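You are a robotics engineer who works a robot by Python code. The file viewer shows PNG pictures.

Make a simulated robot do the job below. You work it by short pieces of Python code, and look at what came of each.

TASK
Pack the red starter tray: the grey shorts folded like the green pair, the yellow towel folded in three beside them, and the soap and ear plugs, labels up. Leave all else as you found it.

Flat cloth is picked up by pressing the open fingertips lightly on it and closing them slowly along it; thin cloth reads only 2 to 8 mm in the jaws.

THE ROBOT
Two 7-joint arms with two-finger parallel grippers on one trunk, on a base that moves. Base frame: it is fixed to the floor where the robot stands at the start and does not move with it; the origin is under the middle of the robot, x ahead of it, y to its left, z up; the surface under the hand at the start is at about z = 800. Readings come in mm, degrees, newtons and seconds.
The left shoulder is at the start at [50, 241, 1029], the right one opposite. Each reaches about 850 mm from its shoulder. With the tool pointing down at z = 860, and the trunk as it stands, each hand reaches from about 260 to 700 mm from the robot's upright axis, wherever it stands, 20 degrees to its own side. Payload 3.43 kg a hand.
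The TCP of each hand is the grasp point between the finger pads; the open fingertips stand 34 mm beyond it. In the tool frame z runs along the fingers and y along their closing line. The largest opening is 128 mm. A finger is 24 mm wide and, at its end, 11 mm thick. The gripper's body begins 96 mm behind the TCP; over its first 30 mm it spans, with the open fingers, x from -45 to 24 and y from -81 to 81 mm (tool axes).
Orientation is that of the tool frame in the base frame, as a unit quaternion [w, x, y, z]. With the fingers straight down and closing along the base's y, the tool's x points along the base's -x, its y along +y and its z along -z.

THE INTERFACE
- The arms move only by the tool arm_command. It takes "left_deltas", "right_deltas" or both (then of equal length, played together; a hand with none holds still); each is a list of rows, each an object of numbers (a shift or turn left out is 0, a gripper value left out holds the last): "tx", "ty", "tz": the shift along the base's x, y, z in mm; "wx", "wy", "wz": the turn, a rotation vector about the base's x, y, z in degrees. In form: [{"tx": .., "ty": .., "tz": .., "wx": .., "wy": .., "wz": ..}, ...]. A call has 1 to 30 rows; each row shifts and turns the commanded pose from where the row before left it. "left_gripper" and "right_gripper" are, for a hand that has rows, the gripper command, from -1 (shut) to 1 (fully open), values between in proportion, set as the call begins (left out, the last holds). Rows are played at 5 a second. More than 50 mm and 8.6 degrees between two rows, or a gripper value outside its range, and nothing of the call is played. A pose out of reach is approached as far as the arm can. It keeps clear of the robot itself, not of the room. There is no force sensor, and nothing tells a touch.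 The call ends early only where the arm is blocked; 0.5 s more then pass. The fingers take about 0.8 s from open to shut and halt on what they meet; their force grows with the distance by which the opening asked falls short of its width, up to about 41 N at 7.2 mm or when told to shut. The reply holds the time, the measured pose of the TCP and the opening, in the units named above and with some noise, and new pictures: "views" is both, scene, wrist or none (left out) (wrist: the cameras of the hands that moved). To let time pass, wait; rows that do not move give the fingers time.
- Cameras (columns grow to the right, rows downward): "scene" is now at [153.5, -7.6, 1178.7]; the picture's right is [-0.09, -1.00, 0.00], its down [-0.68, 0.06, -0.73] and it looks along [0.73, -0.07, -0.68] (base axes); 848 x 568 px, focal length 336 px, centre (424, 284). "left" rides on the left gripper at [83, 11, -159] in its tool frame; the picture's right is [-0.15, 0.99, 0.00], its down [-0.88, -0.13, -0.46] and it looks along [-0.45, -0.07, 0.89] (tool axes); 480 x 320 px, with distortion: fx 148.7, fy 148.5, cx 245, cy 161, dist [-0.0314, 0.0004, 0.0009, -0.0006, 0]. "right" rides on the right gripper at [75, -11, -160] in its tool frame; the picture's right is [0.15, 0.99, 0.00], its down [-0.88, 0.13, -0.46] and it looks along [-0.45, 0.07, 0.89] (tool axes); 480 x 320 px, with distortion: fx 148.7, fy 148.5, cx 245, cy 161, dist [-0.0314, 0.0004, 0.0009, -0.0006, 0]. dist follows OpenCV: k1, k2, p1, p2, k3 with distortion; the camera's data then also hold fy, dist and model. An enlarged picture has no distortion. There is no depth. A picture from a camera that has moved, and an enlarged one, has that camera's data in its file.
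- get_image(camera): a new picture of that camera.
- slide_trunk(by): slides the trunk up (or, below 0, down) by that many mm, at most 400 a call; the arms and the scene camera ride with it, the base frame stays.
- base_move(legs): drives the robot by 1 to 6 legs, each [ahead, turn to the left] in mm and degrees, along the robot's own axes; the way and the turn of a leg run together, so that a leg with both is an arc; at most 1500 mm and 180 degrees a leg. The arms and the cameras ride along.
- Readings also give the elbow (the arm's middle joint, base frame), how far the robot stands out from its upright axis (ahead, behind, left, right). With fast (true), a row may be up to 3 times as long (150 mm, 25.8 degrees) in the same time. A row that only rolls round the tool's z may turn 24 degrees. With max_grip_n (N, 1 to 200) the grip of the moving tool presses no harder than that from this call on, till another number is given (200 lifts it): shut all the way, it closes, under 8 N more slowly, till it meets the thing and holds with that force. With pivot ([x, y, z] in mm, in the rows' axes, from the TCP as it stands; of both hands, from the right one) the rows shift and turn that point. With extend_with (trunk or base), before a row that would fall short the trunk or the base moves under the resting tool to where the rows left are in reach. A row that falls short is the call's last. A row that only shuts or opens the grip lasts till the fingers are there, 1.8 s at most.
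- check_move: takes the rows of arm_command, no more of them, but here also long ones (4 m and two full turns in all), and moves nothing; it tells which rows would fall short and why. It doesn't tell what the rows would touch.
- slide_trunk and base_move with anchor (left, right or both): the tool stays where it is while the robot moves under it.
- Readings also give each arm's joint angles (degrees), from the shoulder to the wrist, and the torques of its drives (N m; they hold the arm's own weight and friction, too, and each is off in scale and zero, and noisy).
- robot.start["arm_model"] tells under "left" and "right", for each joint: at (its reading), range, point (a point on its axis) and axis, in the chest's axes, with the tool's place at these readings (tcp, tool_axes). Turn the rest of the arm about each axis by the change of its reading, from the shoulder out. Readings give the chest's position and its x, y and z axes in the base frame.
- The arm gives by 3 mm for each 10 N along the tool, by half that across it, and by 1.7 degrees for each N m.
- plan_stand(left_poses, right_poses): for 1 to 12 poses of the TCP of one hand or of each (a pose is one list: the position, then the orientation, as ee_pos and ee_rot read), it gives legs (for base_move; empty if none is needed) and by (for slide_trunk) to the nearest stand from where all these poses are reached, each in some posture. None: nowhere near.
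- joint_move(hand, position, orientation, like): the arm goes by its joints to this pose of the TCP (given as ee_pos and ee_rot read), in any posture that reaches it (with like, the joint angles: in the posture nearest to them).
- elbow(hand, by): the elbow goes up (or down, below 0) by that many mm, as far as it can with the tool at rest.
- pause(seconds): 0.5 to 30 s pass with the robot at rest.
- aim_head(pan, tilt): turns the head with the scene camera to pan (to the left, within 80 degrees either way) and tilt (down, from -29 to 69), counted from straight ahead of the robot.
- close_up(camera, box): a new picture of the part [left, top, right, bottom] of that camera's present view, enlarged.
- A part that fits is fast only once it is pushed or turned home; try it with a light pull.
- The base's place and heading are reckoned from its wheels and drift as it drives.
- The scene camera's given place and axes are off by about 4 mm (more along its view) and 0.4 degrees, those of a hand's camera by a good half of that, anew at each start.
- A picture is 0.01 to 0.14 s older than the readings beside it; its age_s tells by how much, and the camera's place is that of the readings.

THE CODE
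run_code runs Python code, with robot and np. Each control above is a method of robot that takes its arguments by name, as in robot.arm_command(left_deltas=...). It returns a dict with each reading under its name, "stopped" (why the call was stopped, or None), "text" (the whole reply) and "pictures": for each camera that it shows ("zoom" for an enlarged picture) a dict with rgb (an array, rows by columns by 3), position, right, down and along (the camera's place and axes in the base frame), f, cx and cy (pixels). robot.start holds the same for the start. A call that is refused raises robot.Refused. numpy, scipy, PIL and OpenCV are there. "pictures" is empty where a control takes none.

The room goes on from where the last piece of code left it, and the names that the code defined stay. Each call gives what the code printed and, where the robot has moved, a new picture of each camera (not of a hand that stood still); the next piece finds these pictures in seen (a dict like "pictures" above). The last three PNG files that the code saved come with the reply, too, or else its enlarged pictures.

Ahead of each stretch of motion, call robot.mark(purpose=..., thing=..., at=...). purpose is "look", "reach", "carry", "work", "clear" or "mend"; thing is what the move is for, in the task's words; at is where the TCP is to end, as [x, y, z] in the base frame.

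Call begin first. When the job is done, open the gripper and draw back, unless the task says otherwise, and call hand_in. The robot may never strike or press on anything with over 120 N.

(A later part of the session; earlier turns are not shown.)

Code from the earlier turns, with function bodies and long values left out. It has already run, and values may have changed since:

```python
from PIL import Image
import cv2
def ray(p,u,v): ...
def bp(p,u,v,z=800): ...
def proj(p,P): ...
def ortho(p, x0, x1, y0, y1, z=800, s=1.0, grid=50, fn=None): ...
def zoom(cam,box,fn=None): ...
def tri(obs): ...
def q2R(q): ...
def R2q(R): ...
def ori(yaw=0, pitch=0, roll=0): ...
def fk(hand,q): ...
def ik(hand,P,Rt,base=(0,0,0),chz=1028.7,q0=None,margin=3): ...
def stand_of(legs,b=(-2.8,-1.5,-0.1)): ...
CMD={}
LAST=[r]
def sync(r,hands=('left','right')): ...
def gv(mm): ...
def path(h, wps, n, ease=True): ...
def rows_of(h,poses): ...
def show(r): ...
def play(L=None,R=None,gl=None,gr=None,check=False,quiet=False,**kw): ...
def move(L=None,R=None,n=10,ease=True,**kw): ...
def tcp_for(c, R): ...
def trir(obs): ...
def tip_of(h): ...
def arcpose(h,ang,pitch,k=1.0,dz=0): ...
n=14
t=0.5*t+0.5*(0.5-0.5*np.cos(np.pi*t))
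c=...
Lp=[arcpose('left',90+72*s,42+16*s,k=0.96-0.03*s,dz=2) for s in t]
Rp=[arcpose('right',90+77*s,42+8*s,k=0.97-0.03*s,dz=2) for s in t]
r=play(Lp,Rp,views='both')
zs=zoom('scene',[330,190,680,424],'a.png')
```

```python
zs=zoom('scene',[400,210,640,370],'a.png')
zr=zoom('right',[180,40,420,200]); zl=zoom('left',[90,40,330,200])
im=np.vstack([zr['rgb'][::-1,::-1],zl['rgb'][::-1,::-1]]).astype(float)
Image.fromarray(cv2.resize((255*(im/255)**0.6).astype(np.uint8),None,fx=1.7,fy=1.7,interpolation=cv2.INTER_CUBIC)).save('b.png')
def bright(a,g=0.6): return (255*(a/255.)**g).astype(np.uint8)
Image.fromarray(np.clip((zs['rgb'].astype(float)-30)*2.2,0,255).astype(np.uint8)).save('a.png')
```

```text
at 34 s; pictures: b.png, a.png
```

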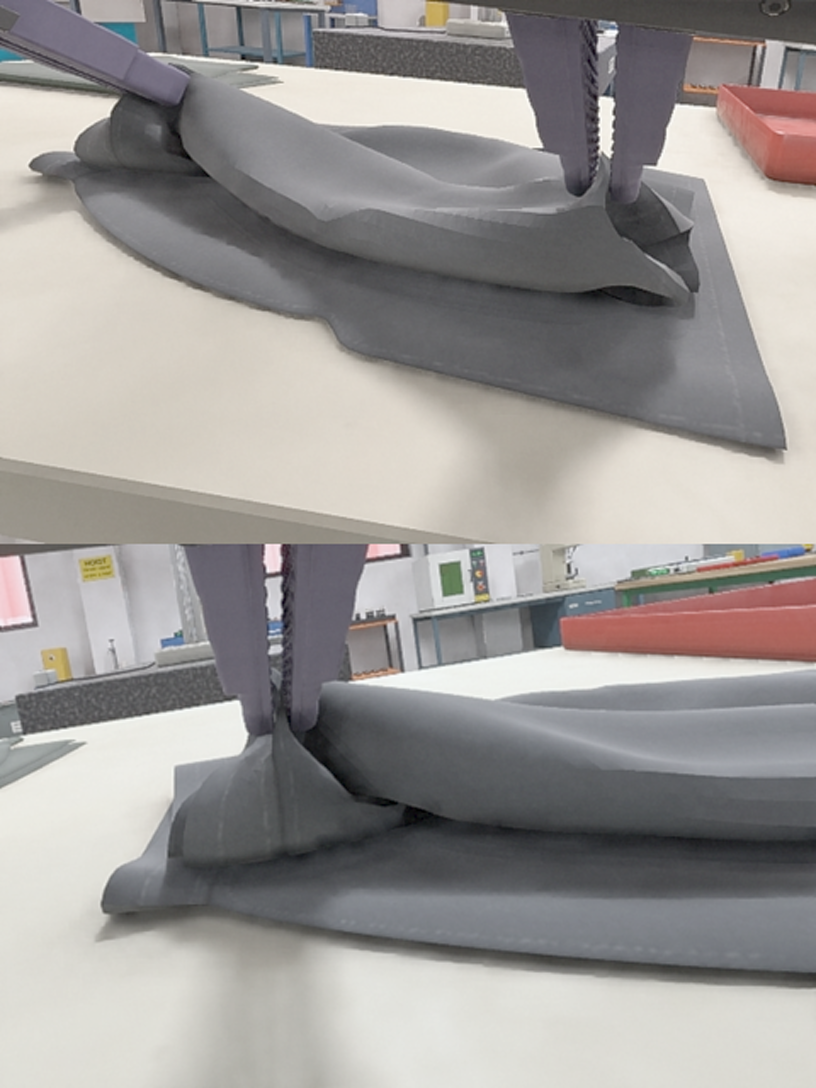

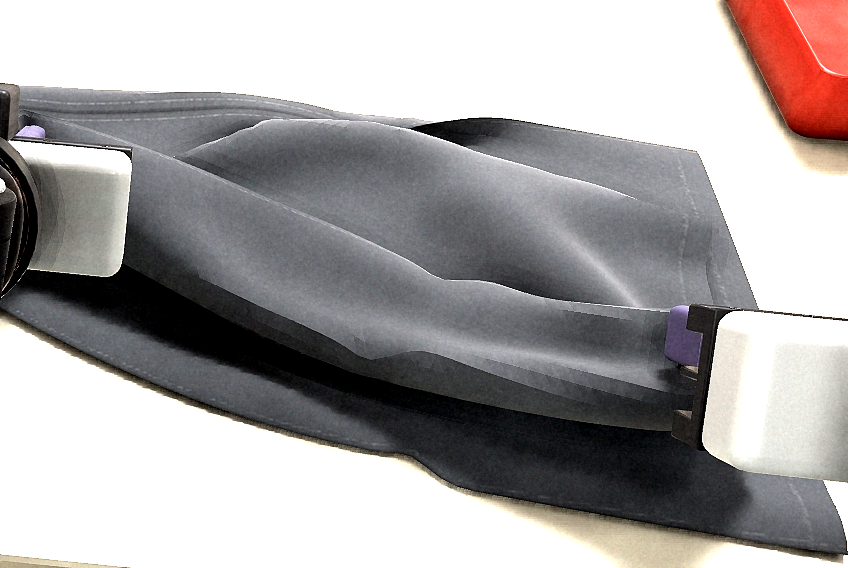

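```python
robot.mark(purpose='mend',thing='grey shorts',at=[485,-236,870])
OL=ori(-2,58); OR=ori(-2,50)
def TL(x,h,y=None): return (tcp_for([x,(85+(719-x)*0.034) if y is None else y,805+h],OL),OL)
def TR(x,h,y=None): return (tcp_for([x,(-242+(708-x)*0.034) if y is None else y,805+h],OR),OR)
up=(path('left',[TL(620,122),TL(708,171)],10),path('right',[TR(550,185),TR(694,274)],10))
c=play(*up,check=True)
if 'every row' in c['text']:
    r=play(*up,views='scene'); Image.fromarray(r['pictures']['scene']['rgb']).save('a.png')
    r=move([TL(650,108),TL(588,42)],[TR(600,168),TR(510,55)],n=13,views='both')
    zs=zoom('scene',[330,190,680,424],'b.png')
    ortho(zs,350,850,-450,300,z=812,s=1.3,fn='c.png');
```

```text
every row is in reach
left_deltas max step 23.23623504837408 0.0
right_deltas max step 40.037106729561245 0.0
left [ 686.    85.1 1004.4] err [0.5 0.1 0.2] rot err 0.1 gap 5.9 q [  94.   15.  -97.   65. -137.   55. -112.] tq [16.8, 0.7, 8.24, 0.57]
right [ 675.7 -241.2 1110. ] err [ 0.   0.7 -0. ] rot err 0.3 gap 7.2 q [ 103.   32.  -88.   65. -112.   61. -140.] tq [17.18, -0.58, 5.31, -0.22]
t 36.0 base [-74.6, 0.2, 0.1] chest [-75.6, 1.5, 1129.8] stopped None
left [566.1  89.5 875. ] err [ 0.6  0.5 -0.2] rot err 0.2 gap 5.9 q [  83.   25. -104.   96. -160.   67.  -87.] tq [13.72, 0.18, 8.84, 1.95]
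right [ 491.3 -235.3  891.5] err [-0.4  0.4  0.5] rot err 0.2 gap 7.0 q [  85.   57. -100.  118. -150.   62.  -97.] tq [12.54, 0.41, 5.79, 0.28]
t 39.4 base [-74.6, 0.2, 0.1] chest [-75.6, 1.6, 1126.7] stopped None
at 39 s; pictures: scene, right, left, a.png, b.png, c.png
```

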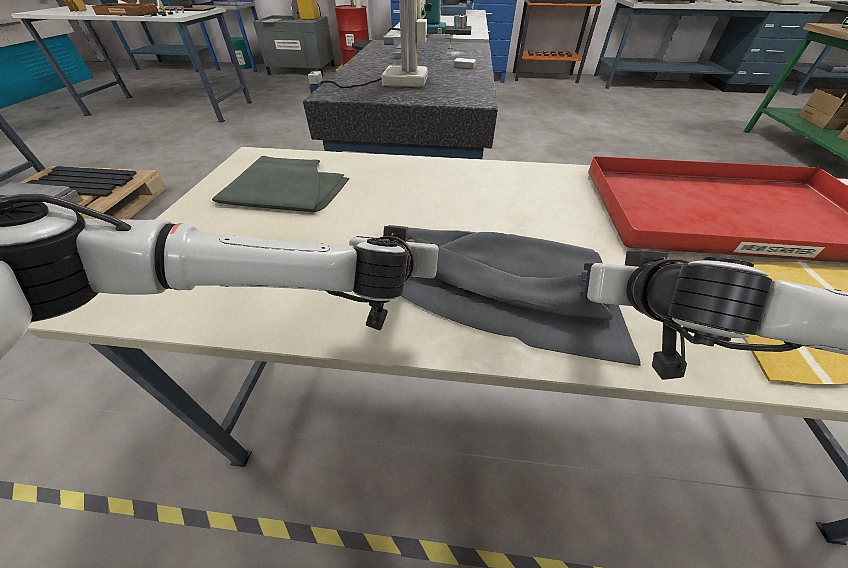

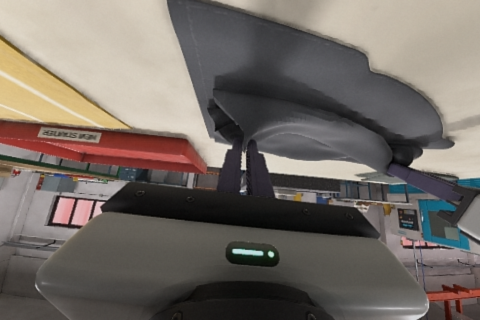

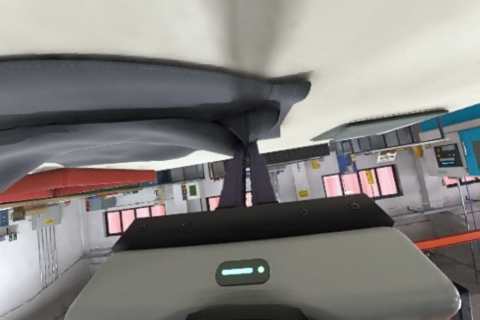

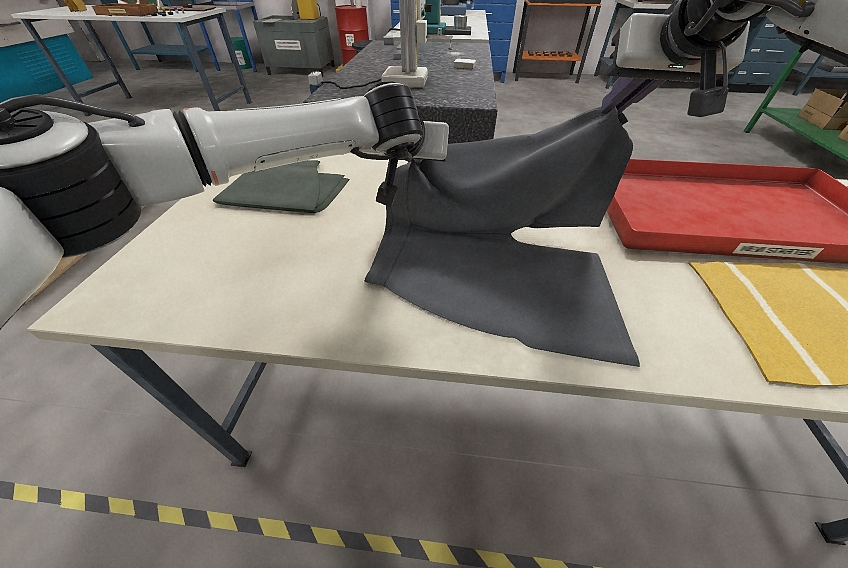

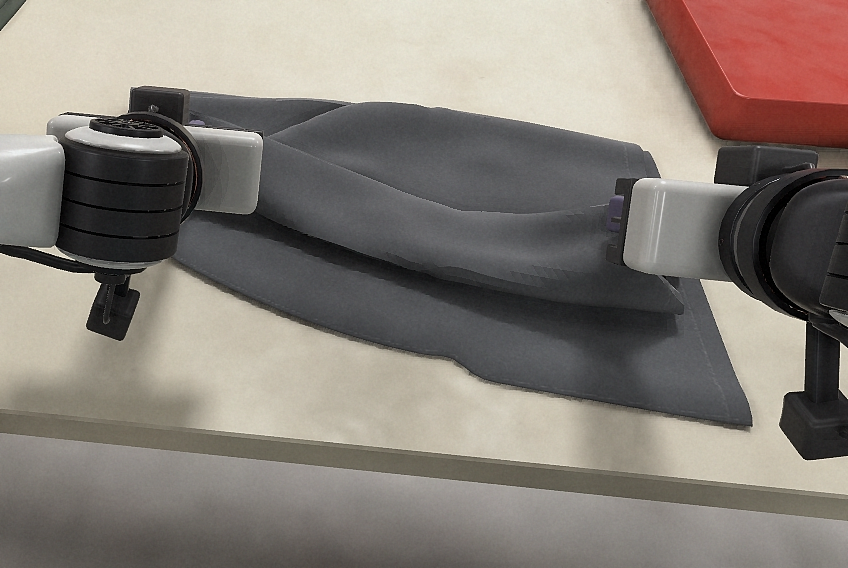

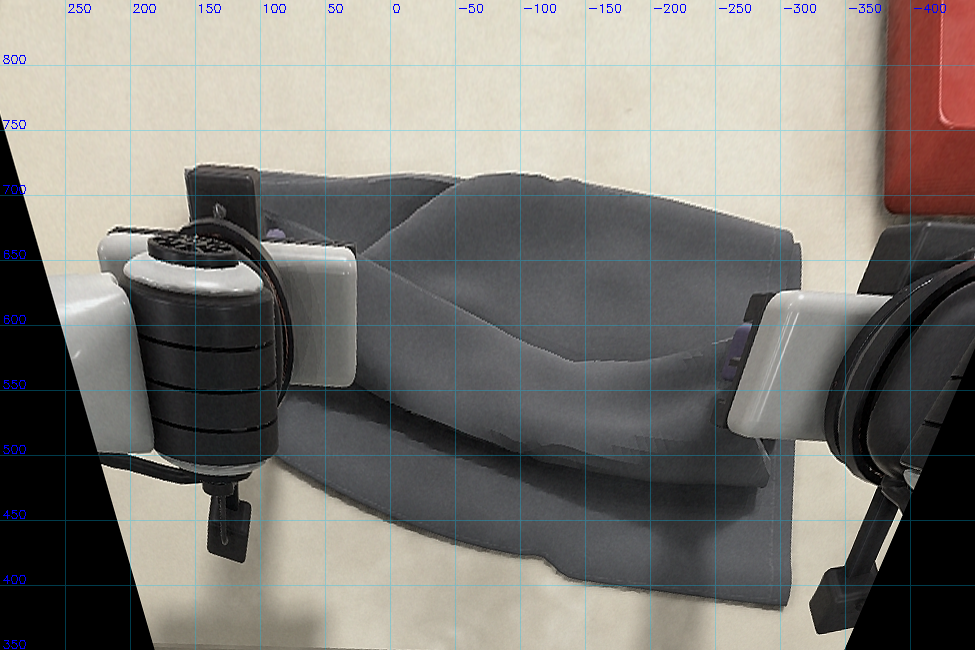

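```python
robot.mark(purpose='work',thing='grey shorts',at=[463,-234,862])
a=(path('left',[TL(570,24)],4),path('right',[TR(482,28)],4))
c=play(*a,check=True)
r=play(*a)
robot.mark(purpose='clear',thing='grey shorts',at=[420,-234,960])
pl,pr=CMD['left'][0],CMD['right'][0]
L=[(pl+d,OL) for d in ([0,0,0],[-4,0,0],[-20,0,6],[-40,0,25],[-52,0,55],[-55,0,80],[-55,0,92])]
R=[(pr+d,OR) for d in ([0,0,0],[-4,0,0],[-20,0,6],[-38,0,25],[-48,0,55],[-50,0,80],[-50,0,92])]
c=play(L,R,check=True)
if 'every row' in c['text']:
    r=play(L,R,gl=70,gr=70,views='both')
    zs=zoom('scene',[330,190,680,424],'b.png')
    ortho(zs,350,850,-450,300,z=812,s=1.3,fn='c.png');
```

```text
every row is in reach
left_deltas max step 7.55236025327115 0.0
right_deltas max step 11.540356335440503 0.0
left [547.4  90.  856.9] err [-0.1  0.4 -0.3] rot err 0.1 gap 5.9 q [  81.   26. -105.   99. -163.   69.  -84.] tq [13.64, 0.3, 8.75, 2.09]
right [ 463.9 -234.7  864. ] err [ 0.2  0.  -0. ] rot err 0.3 gap 7.0 q [  81.   58. -102.  123. -157.   63.  -92.] tq [11.22, 0.92, 5.27, 1.62]
t 40.7 base [-74.6, 0.2, 0.1] chest [-75.5, 1.6, 1126.7] stopped None
every row is in reach
left_deltas max step 32.31098884280702 0.0
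right_deltas max step 31.622776601683793 0.0
left [492.2  90.4 948.8] err [-0.3  0.8 -0.4] rot err 0.2 gap 69.4 q [  89.   31. -100.  116. -154.   82.  -86.] tq [12.5, 0.25, 9.26, 1.77]
right [ 413.3 -234.4  955.8] err [-0.4  0.3 -0.2] rot err 0.2 gap 69.9 q [  91.   65.  -96.  137. -143.   74.  -97.] tq [9.9, -0.19, 5.33, 0.26]
t 43.4 base [-74.6, 0.2, 0.1] chest [-75.5, 1.6, 1130.3] stopped None
at 43 s; pictures: scene, right, left, b.png, c.png
```

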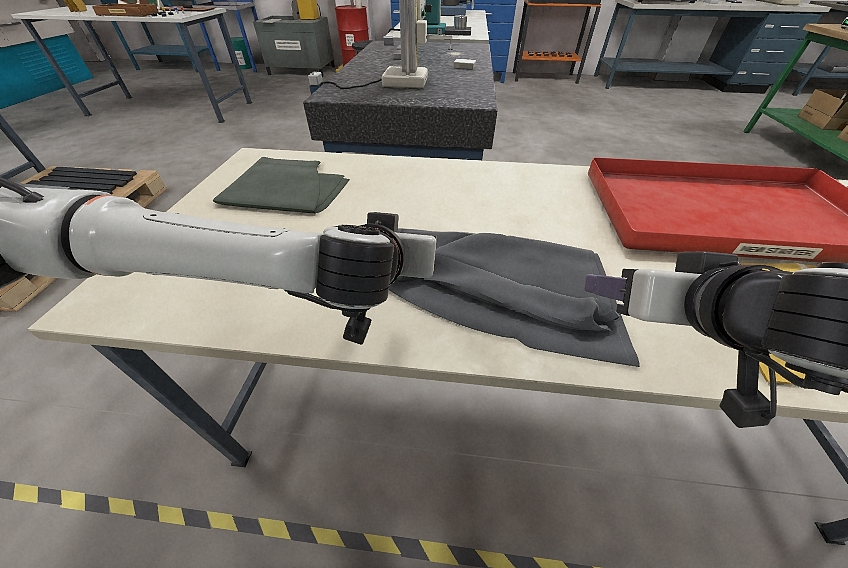

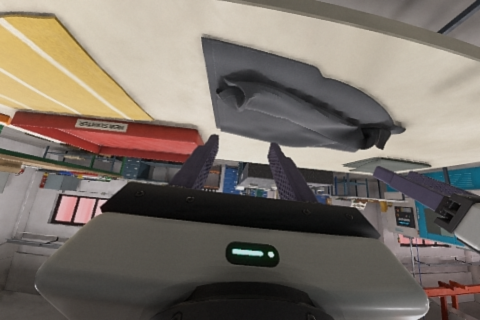

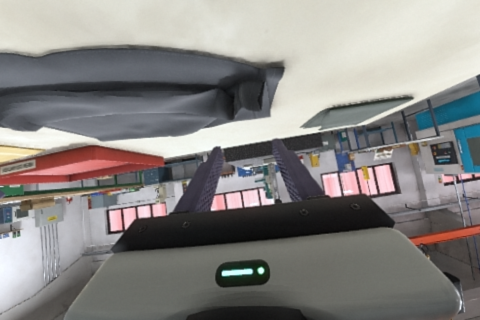

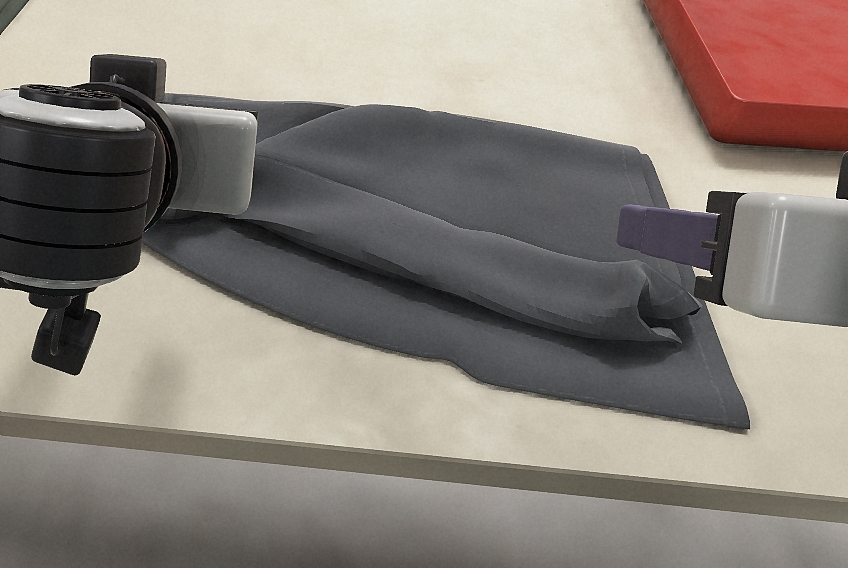

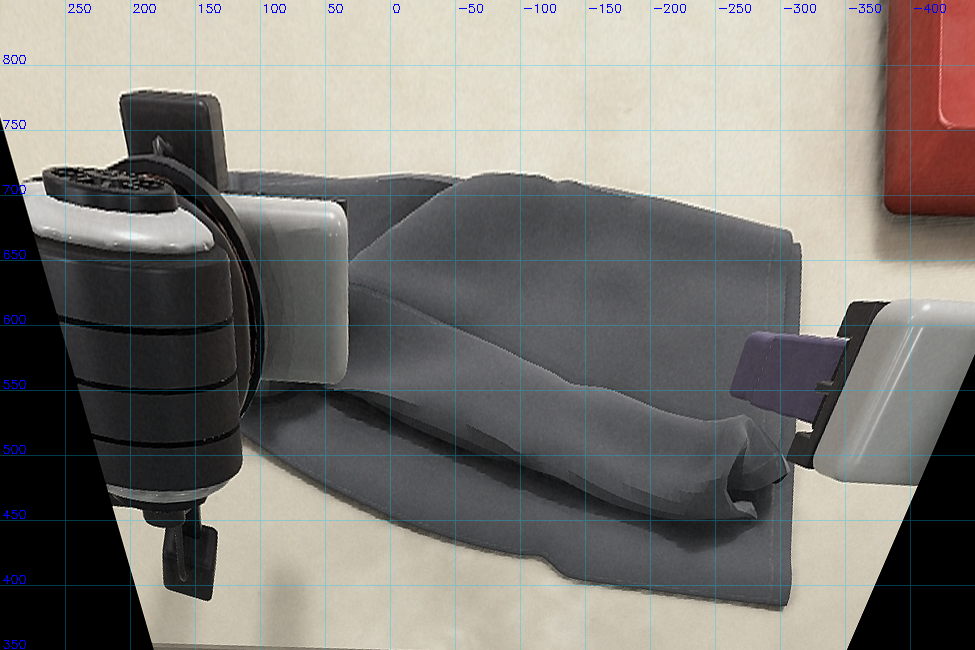

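```python
P7=r['pictures']
zr=zoom('right',[190,25,410,172]); zl=zoom('left',[70,20,310,180])
def up(z,fx=1.8,g=0.6): return cv2.resize(bright(z['rgb'][::-1,::-1].astype(float),g),None,fx=fx,fy=fx,interpolation=cv2.INTER_CUBIC)
Image.fromarray(np.vstack([up(zr),up(zl)])).save('b.png')
zs2=zoom('scene',[540,270,650,343])
def enh(z,fn): Image.fromarray(np.clip((z['rgb'].astype(float)-25)*2.0,0,255).astype(np.uint8)).save(fn)
enh(zs2,'a.png')
```

```text
at 43 s; pictures: b.png, a.png
```

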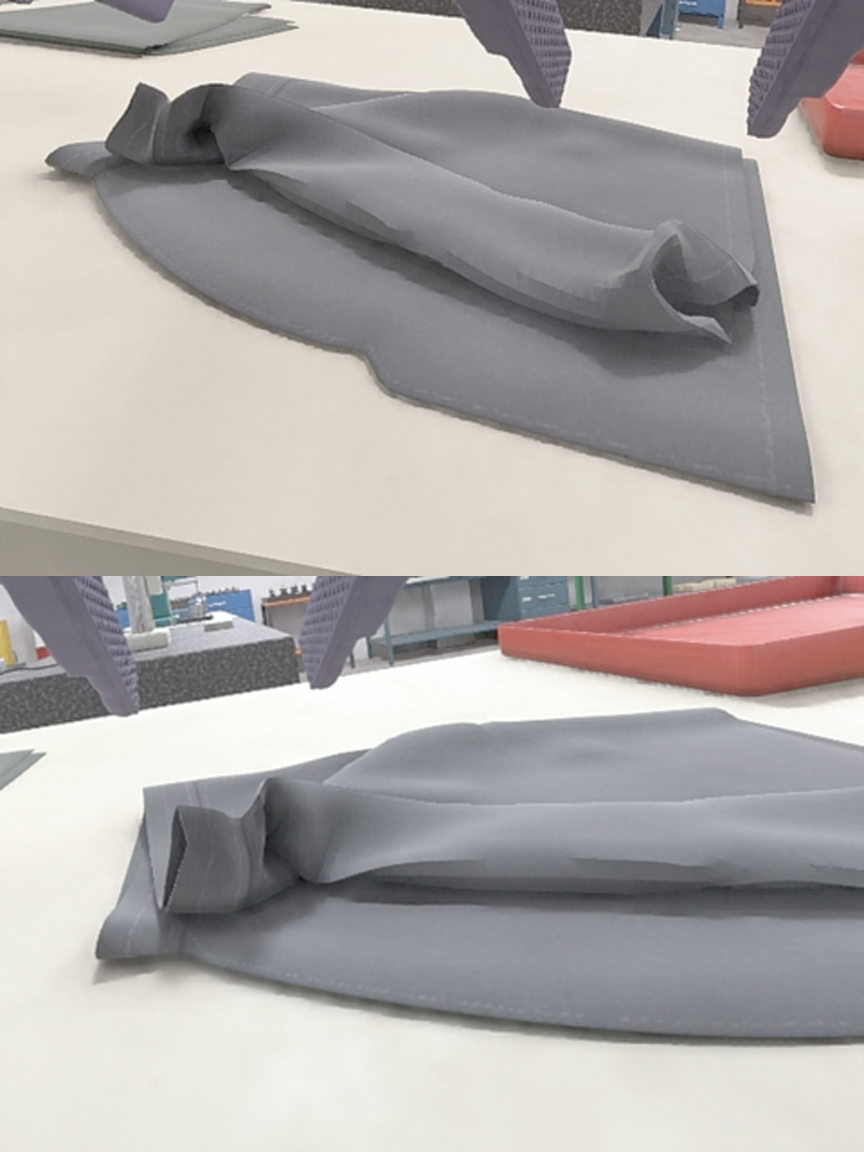

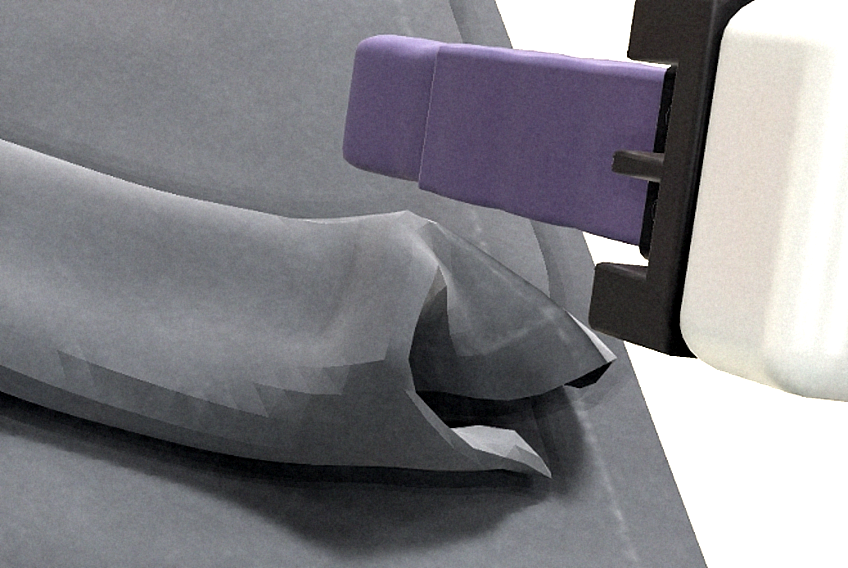

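```python
def un(u,v,fx=1.8): return 479-((u+.5)/fx-.5),319-((v+.5)/fx-.5)
def o(z,u,v): return (z,)+un(u,v)
print('waist peak',trir([o(zr,205,86),o(zl,268,778-576)]))
print('waist corner',trir([o(zr,139,83),o(zl,180,806-576)]))
print('waist roll',trir([o(zr,108,146),o(zl,165,908-576)]))
print('kink',trir([o(zr,226,166),o(zl,305,880-576)]))
print('wrinkle',trir([o(zr,405,95),o(zl,405,733-576),(zs,345,107)]))
print('hem peak',trir([o(zr,672,221),(zs2,408,212)]))
print('hem corner',trir([o(zr,757,290),(zs2,615,358)]))
print('hem roll',trir([o(zr,730,342),(zs2,551,476)]))
print('notch',trir([o(zr,502,194),(zs,455,229)]))
print('low notch',trir([o(zr,368,354),(zs,455,362)]))
print('low hem',trir([o(zr,814,502),(zs,750,428)]))
print('low waist',trir([o(zr,46,163),o(zl,95,957-576)]))
print('inseam corner',trir([o(zr,741,148),o(zl,722,710-576),(zs,638,147)]))
print('waist centre',trir([o(zr,243,75),o(zl,144,788-576)]))
```

```text
waist peak (array([568. ,  73.3, 863.9]), [[-0.3, 1.1], [-0.3, -1.4]])
waist corner (array([568.4, 122.1, 859.2]), [[-0.1, -0.0], [-0.0, 0.0]])
waist roll (array([555. , 137.2, 815.2]), [[0.5, -1.2], [0.1, 1.8]])
kink (array([565.5,  62.2, 806. ]), [[-0.1, 0.1], [-0.0, -0.2]])
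wrinkle (array([638.2, -36.5, 852.4]), [[-5.4, 5.4], [-0.9, 1.2], [-8.6, 11.3]])
hem peak (array([ 494.2, -249.3,  847.9]), [[-0.7, 1.0], [-3.2, 3.8]])
hem corner (array([ 467.7, -292. ,  833.1]), [[-0.6, 1.1], [-3.1, 3.6]])
hem roll (array([ 446.5, -278.5,  819. ]), [[0.5, -0.9], [2.0, -3.1]])
notch (array([ 555.7, -136.1,  812.3]), [[1.1, -1.6], [1.3, -2.3]])
low notch (array([ 427.8, -122.6,  805.5]), [[1.1, -2.0], [0.5, -2.0]])
low hem (array([ 381.8, -301.4,  818.9]), [[0.4, -2.7], [0.5, -1.9]])
low waist (array([545.9, 173.1, 803.1]), [[0.4, -0.8], [-0.0, 1.4]])
inseam corner (array([ 661.7, -304.1,  817.4]), [[-0.7, -0.9], [1.8, 2.3], [-1.4, 2.6]])
waist centre (array([692.6, 156. , 825.6]), [[-0.2, 0.8], [-0.2, -0.9]])
at 43 s; pictures: none, as the robot has not moved
```

```python
robot.mark(purpose='mend',thing='grey shorts',at=[575,-205,900])
r=robot.base_move(legs=[[172,0]]); sync(r); show(r)
OLs=ori(152,0); ORs=ori(-17,0)
a=(path('left',[([660,55,945],ori(75,25)),([645,25,925],OLs)],24),path('right',[([575,-210,915],ORs)],24))
c=play(*a,check=True)
if 'every row' in c['text']:
    r=play(*a,gl=128,gr=128,views='both'); P8=r['pictures']
    o1=ortho(P8['left'],350,760,-400,250,z=825,s=1.3); o2=ortho(P8['right'],350,760,-400,250,z=825,s=1.3)
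    Image.fromarray(bright(np.vstack([o1,o2]).astype(float),0.7)).save('c.png')
```

```text
left [664.8  90.6 949. ] err [0. 0. 0.] rot err 0.0 gap 69.4 q [  89.   31. -100.  116. -154.   82.  -86.] tq [12.09, -0.1, 8.66, 1.46]
right [ 586.2 -234.2  955.8] err [0. 0. 0.] rot err 0.0 gap 69.9 q [  91.   65.  -96.  137. -143.   74.  -97.] tq [9.45, -0.12, 4.93, 0.7]
t 45.2 base [99.0, 0.7, -0.0] chest [97.1, 1.3, 1130.2] stopped None
every row is in reach
left_deltas max step 3.798329902583469 8.524036349916871
right_deltas max step 2.5484448343223036 2.7136247078708555
left [645.6  24.9 925.1] err [ 0.6 -0.1  0.1] rot err 0.1 gap 128.1 q [  82.    4.  -68.   62. -108.  104.   26.] tq [14.83, -0.65, 6.6, 2.85]
right [ 575.2 -210.   915.6] err [0.2 0.  0.6] rot err 0.2 gap 127.7 q [  92.   44.  -90.   98.  -88.   92. -109.] tq [14.08, -0.64, 5.9, 0.06]
t 50.3 base [94.6, -0.5, 0.0] chest [97.3, 1.3, 1130.2] stopped None
at 50 s; pictures: scene, right, left, c.png
```

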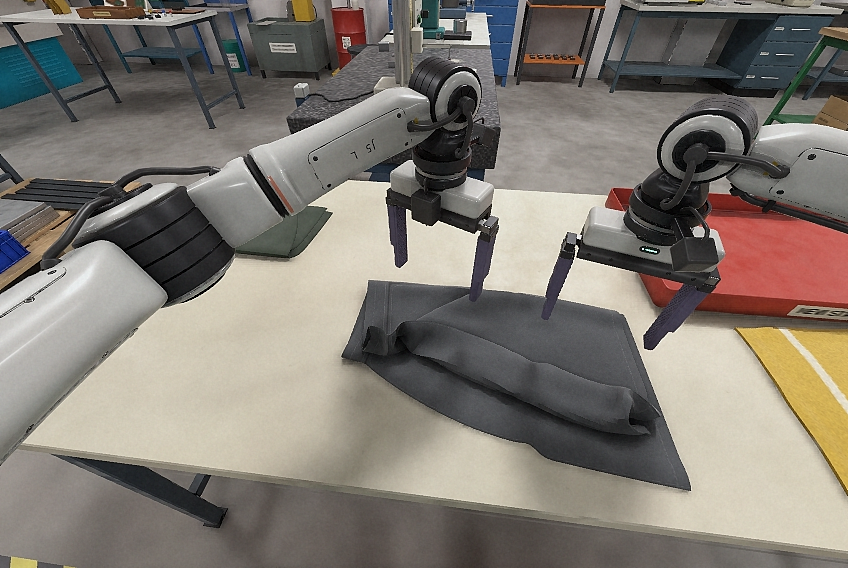

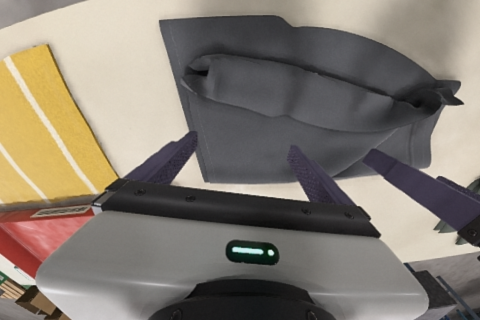

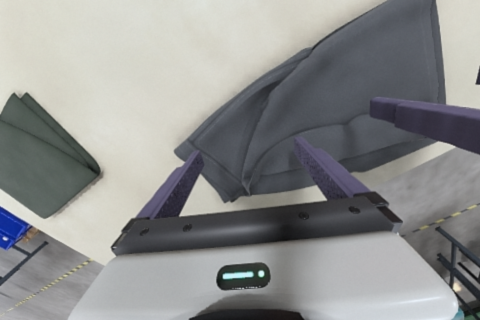

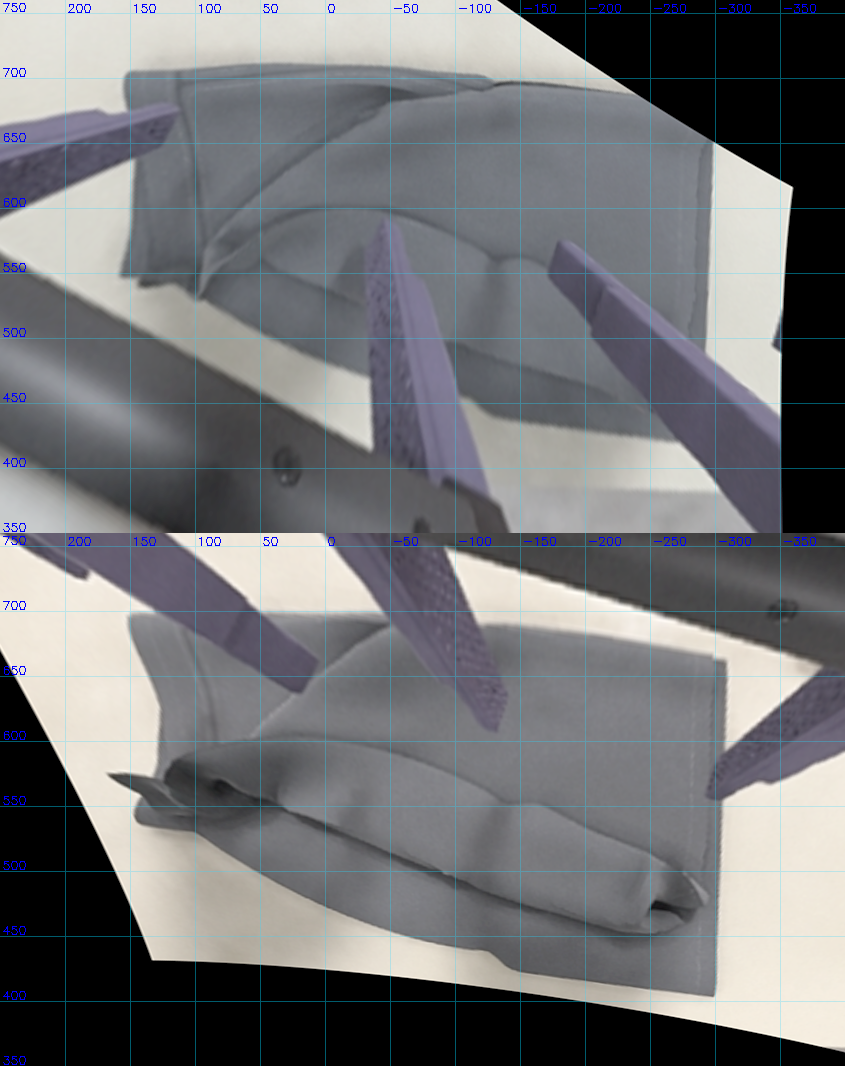

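```python
zl=zoom('left',[170,30,410,210]); zr=zoom('right',[165,10,465,200])
def big(z,fx=1.8,g=0.6): return cv2.resize(bright(z['rgb'].astype(float),g),None,fx=fx,fy=fx,interpolation=cv2.INTER_CUBIC)
Image.fromarray(np.vstack([big(zl),up(zr)])).save('b.png')
zs=zoom('scene',[330,260,700,500]); enh(zs,'a.png')
```

```text
at 50 s; pictures: b.png, a.png
```

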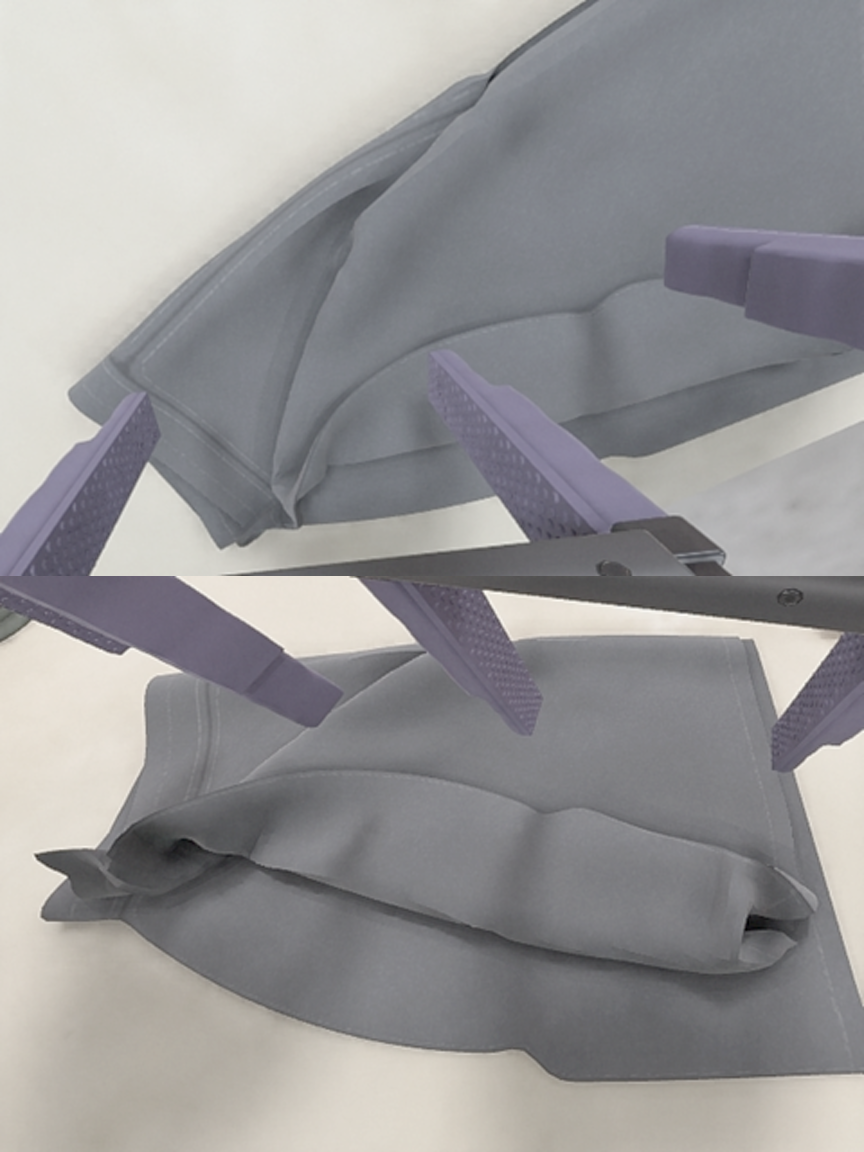

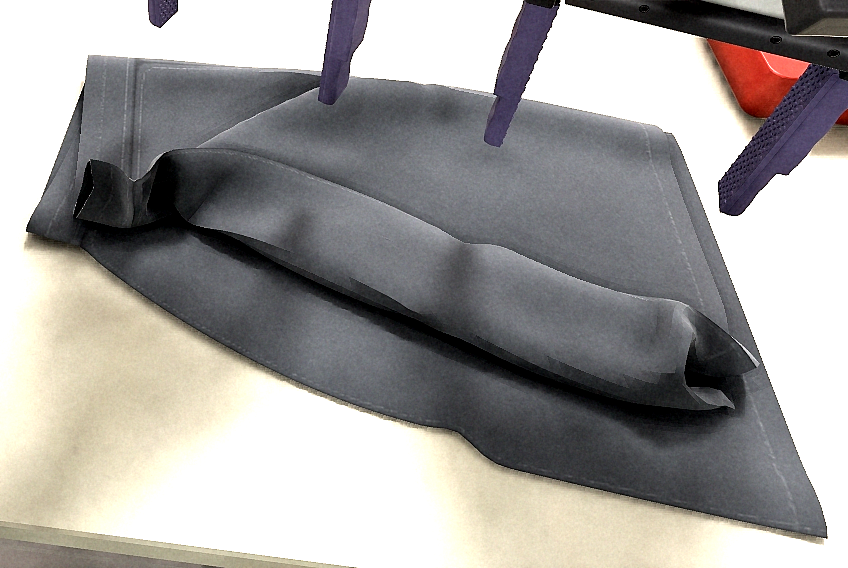

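```python
robot.mark(purpose='mend',thing='grey shorts',at=[385,-195,880])
sync(LAST[0])
a=(path('left',[([636,38,880],ori(178,0)),([632,38,847],ori(180,0))],7),path('right',[([562,-198,880],ori(-23,0)),([558,-197,846],ori(-24,0))],7))
r=play(*a)
a=(path('left',[([585,42,848],ori(176,0)),([530,48,856],ori(168,0)),([475,52,866],ori(160,0)),([450,52,895],ori(160,0))],14),
   path('right',[([508,-195,847],ori(-21,0)),([450,-195,855],ori(-16,0)),([392,-197,865],ori(-10,0)),([372,-197,895],ori(-10,0))],14))
c=play(*a,check=True)
if 'every row' in c['text']:
    r=play(*a,views='both'); P9=r['pictures']
    zs=zoom('scene',[330,260,700,500]); enh(zs,'a.png')
    o1=ortho(P9['left'],350,760,-400,250,z=815,s=1.3); o2=ortho(zs,350,760,-400,250,z=815,s=1.3)
    Image.fromarray(bright(np.vstack([o1,o2]).astype(float),0.7)).save('c.png')
```

```text
left [632.3  38.3 847.1] err [0.3 0.3 0.1] rot err 0.3 gap 128.1 q [  75.    9.  -73.   68. -110.   97.   55.] tq [14.45, -0.28, 7.39, 3.08]
right [ 558.2 -197.   846.1] err [0.2 0.  0.1] rot err 0.3 gap 127.7 q [ 87.  44. -94. 102. -94.  84. -98.] tq [12.88, -0.65, 6.04, 0.57]
t 52.1 base [94.7, -0.4, 0.0] chest [97.3, 1.4, 1130.3] stopped None
every row is in reach
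left_deltas max step 18.124992595983155 2.5243778095125995
right_deltas max step 19.159757740980492 1.8009525915768743
left [449.9  52.3 895.5] err [-0.1  0.3  0.5] rot err 0.3 gap 128.1 q [ 81.  24. -81. 116. -95.  98.  71.] tq [10.75, 0.24, 8.23, 1.39]
right [ 371.5 -197.5  895.2] err [-0.5 -0.5  0.2] rot err 0.3 gap 127.7 q [ 92.  59. -92. 144. -90.  89. -85.] tq [7.87, -1.09, 3.23, -0.48]
t 55.6 base [94.7, -0.5, 0.0] chest [97.4, 1.4, 1130.0] stopped None
at 56 s; pictures: scene, right, left, a.png, c.png
```

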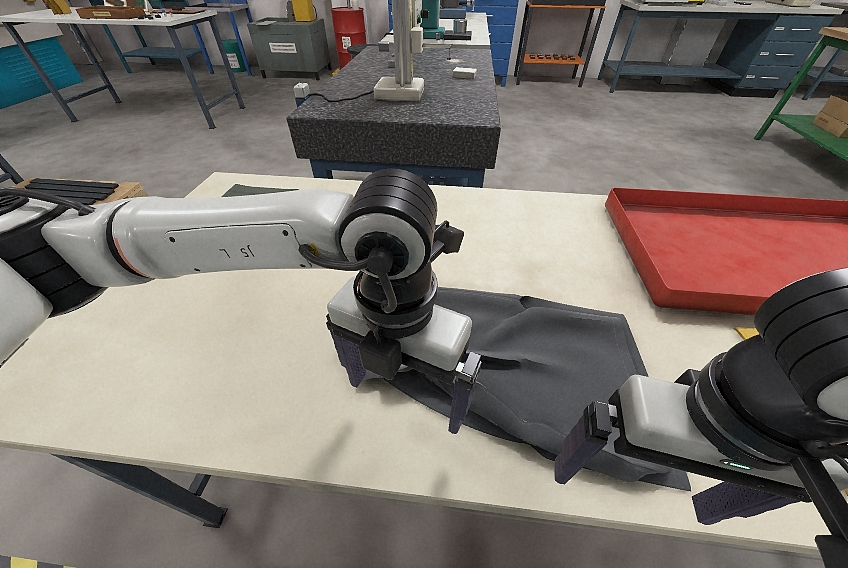

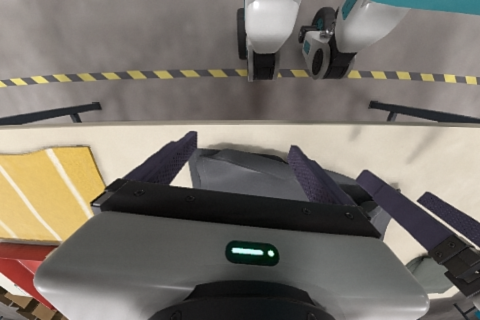

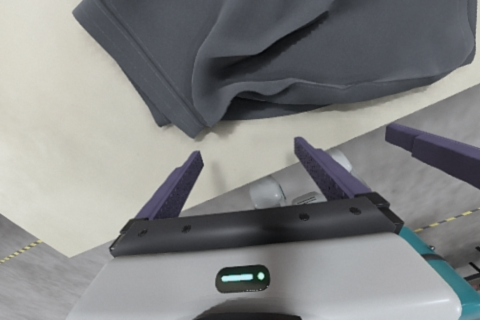

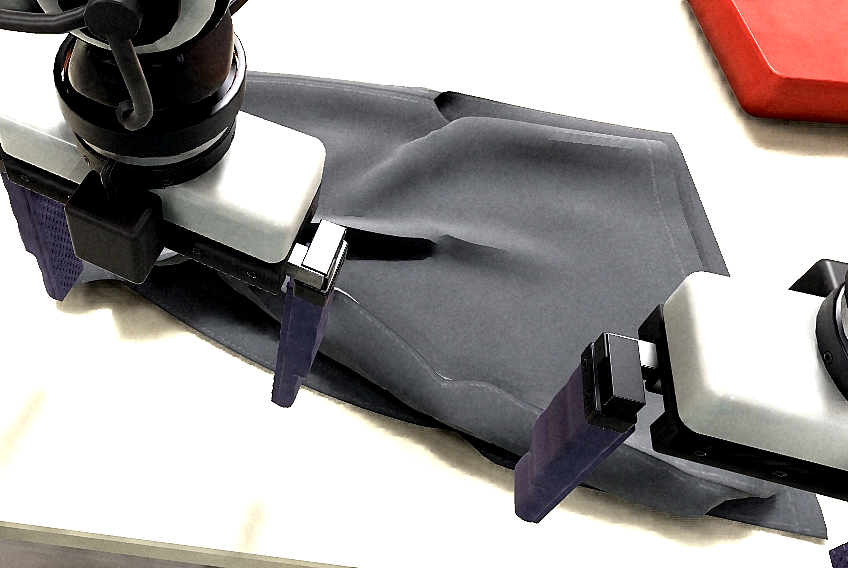

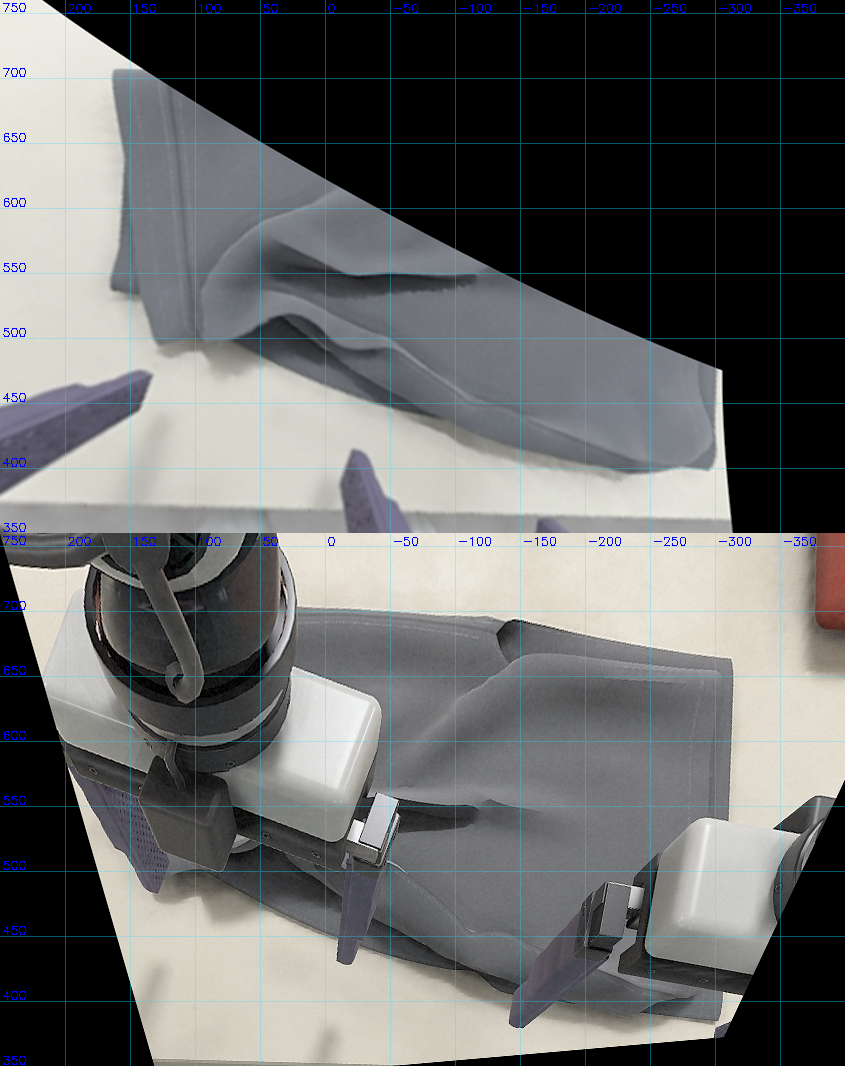

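```python
zl=zoom('left',[130,0,400,170]); zr=zoom('right',[180,110,420,230])
def con(a,lo=40,k=2.2): return np.clip((a.astype(float)-lo)*k,0,255).astype(np.uint8)
def big2(z,flip=False,fx=2.0,lo=40,k=2.2):
    a=z['rgb'][::-1,::-1] if flip else z['rgb']
    return cv2.resize(con(a,lo,k),None,fx=fx,fy=fx,interpolation=cv2.INTER_CUBIC)
Image.fromarray(np.vstack([big2(zl),big2(zr,True)])).save('b.png')
zs=zoom('scene',[390,330,600,470]); enh(zs,'a.png')
```

```text
at 56 s; pictures: b.png, a.png
```

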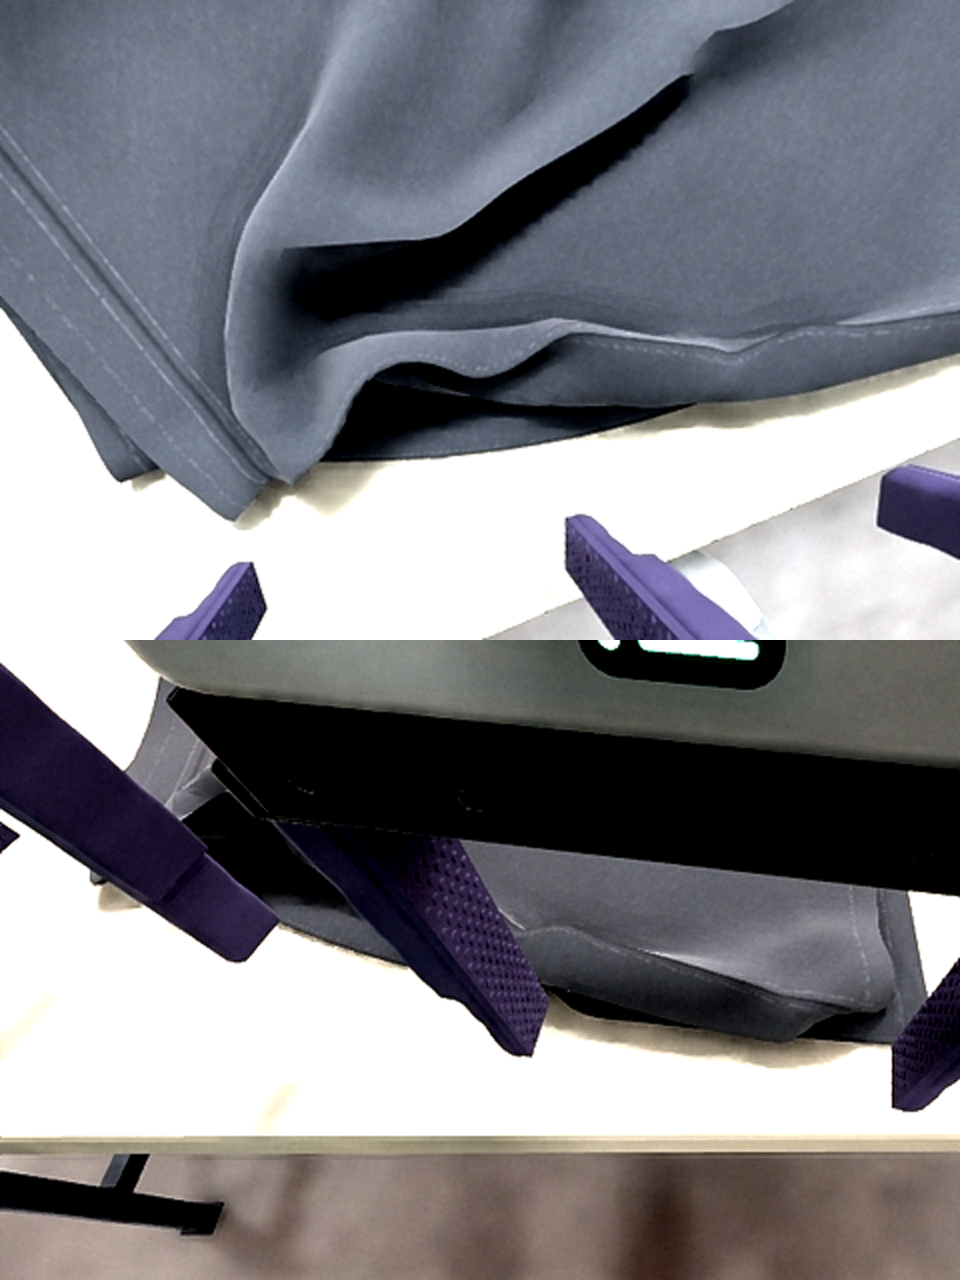

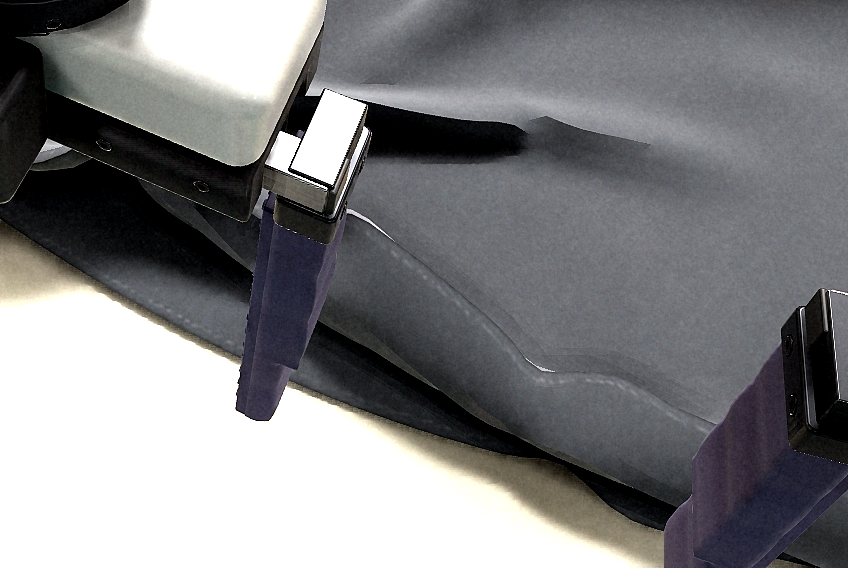

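```python
def a2(z,u,v,flip=False):
    u,v=(u+.5)/2-.5,(v+.5)/2-.5
    return (z,479-u,319-v) if flip else (z,u,v)
print(trir([a2(zl,555,320),(zs,352,211)]))
print(trir([a2(zl,730,353),(zs,540,373),a2(zr,520,932-640,True)]))
print(trir([a2(zl,803,324),(zs,605,374),a2(zr,560,926-640,True)]))
for z in (825,835):
    print(z,'R',[bp(*a2(zr,u,v-640,True),z) for u,v in [(640,948),(720,975),(800,998),(885,1003)]])
    print(z,'L',[bp(*a2(zl,u,v),z) for u,v in [(300,478),(335,420),(370,378),(415,362),(470,376),(555,322),(640,338),(950,308)]])
print('base R',[bp(*a2(zr,u,v-640,True),812) for u,v in [(560,992),(680,1020),(790,1040)]])
print('base L',[bp(*a2(zl,u,v),812) for u,v in [(400,388),(530,406),(700,402),(950,355)]])
```

```text
(array([500.7, -46.5, 826.3]), [[1.8, -1.4], [-4.3, 0.9]])
(array([ 451.4, -108.9,  820.4]), [[1.7, 0.1], [-5.4, -5.1], [-0.9, -1.2]])
(array([ 449.9, -130.4,  828.2]), [[-1.4, 2.3], [0.6, -5.9], [-0.9, -0.6]])
825 R [array([ 439.3, -167.6,  825. ]), array([ 423.7, -205.1,  825. ]), array([ 410.8, -241.1,  825. ]), array([ 407.3, -279.3,  825. ])]
825 L [array([496.8,  82.6, 825. ]), array([510.7,  54.4, 825. ]), array([518.,  32., 825.]), array([514.1,  12.2, 825. ]), array([498. ,  -5.9, 825. ]), array([499.6, -45. , 825. ]), array([477.2, -73.8, 825. ]), array([ 427.5, -186.6,  825. ])]
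835 R [array([ 433.1, -168.8,  835. ]), array([ 418.1, -204.7,  835. ]), array([ 405.8, -239.1,  835. ]), array([ 402.4, -275.7,  835. ])]
835 L [array([497.9,  79.6, 835. ]), array([511.2,  52.6, 835. ]), array([518.1,  31.2, 835. ]), array([514.5,  12.3, 835. ]), array([499.1,  -5. , 835. ]), array([500.6, -42.4, 835. ]), array([479.1, -69.9, 835. ]), array([ 431.6, -177.9,  835. ])]
base R [array([ 423.5, -128.2,  812. ]), array([ 407.2, -186. ,  812. ]), array([ 395.7, -236.8,  812. ])]
base L [array([507.6,  23.2, 812. ]), array([471.8, -26. , 812. ]), array([435.6, -95.5, 812. ]), array([ 402. , -197.3,  812. ])]
at 56 s; pictures: none, as the robot has not moved
```

```python
robot.mark(purpose='mend',thing='grey shorts',at=[412,-245,846])
r=robot.base_move(legs=[[-135,0]]); sync(r); show(r)
a=(path('left',[([420,58,905],ori(120,0)),([508,62,900],ori(78,0))],14),path('right',[([330,-225,905],ori(-55,0)),([412,-245,895],ori(-98,0))],14))
c=play(*a,check=True)
if 'every row' in c['text']:
    r=play(*a,gl=56,gr=56,views='both'); P10=r['pictures']
    zl=zoom('left',[125,0,365,160]); zr=zoom('right',[125,0,365,160])
    Image.fromarray(np.vstack([big2(zl,k=1.8,lo=20),big2(zr,k=1.8,lo=20)])).save('b.png')
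    zs=zoom('scene',[330,200,690,440]); enh(zs,'a.png')
    o1=ortho(P10['left'],350,760,-400,250,z=820,s=1.3); o2=ortho(P10['right'],350,760,-400,250,z=820,s=1.3)
    Image.fromarray(bright(np.vstack([o1,o2]).astype(float),0.7)).save('c.png')
```

```text
left [315.6  53.4 895.4] err [0. 0. 0.] rot err 0.0 gap 128.1 q [ 81.  24. -81. 116. -95.  98.  71.] tq [10.93, -0.08, 8.31, 1.73]
right [ 237.6 -196.3  894.7] err [0. 0. 0.] rot err 0.0 gap 127.7 q [ 92.  59. -92. 144. -90.  89. -85.] tq [7.99, -0.94, 4.11, -0.07]
t 57.1 base [-32.9, 1.6, -0.1] chest [-37.2, 2.0, 1130.0] stopped None
every row is in reach
left_deltas max step 17.69547063868355 7.311892319050448
right_deltas max step 16.290149373515536 7.874737380769216
left [507.6  62.1 899.9] err [-0.4  0.1 -0.1] rot err 0.4 gap 56.0 q [ 86.  13. -83.  68. -96.  94. -48.] tq [15.55, 0.23, 8.1, 1.86]
right [ 412.4 -245.1  895.2] err [ 0.4 -0.1  0.2] rot err 0.4 gap 56.3 q [ 90.  53. -91. 106. -90.  90. -29.] tq [12.5, -0.15, 5.77, -0.17]
t 60.3 base [-39.8, -0.4, 0.0] chest [-37.4, 1.9, 1132.7] stopped None
at 60 s; pictures: scene, right, left, b.png, a.png, c.png
```

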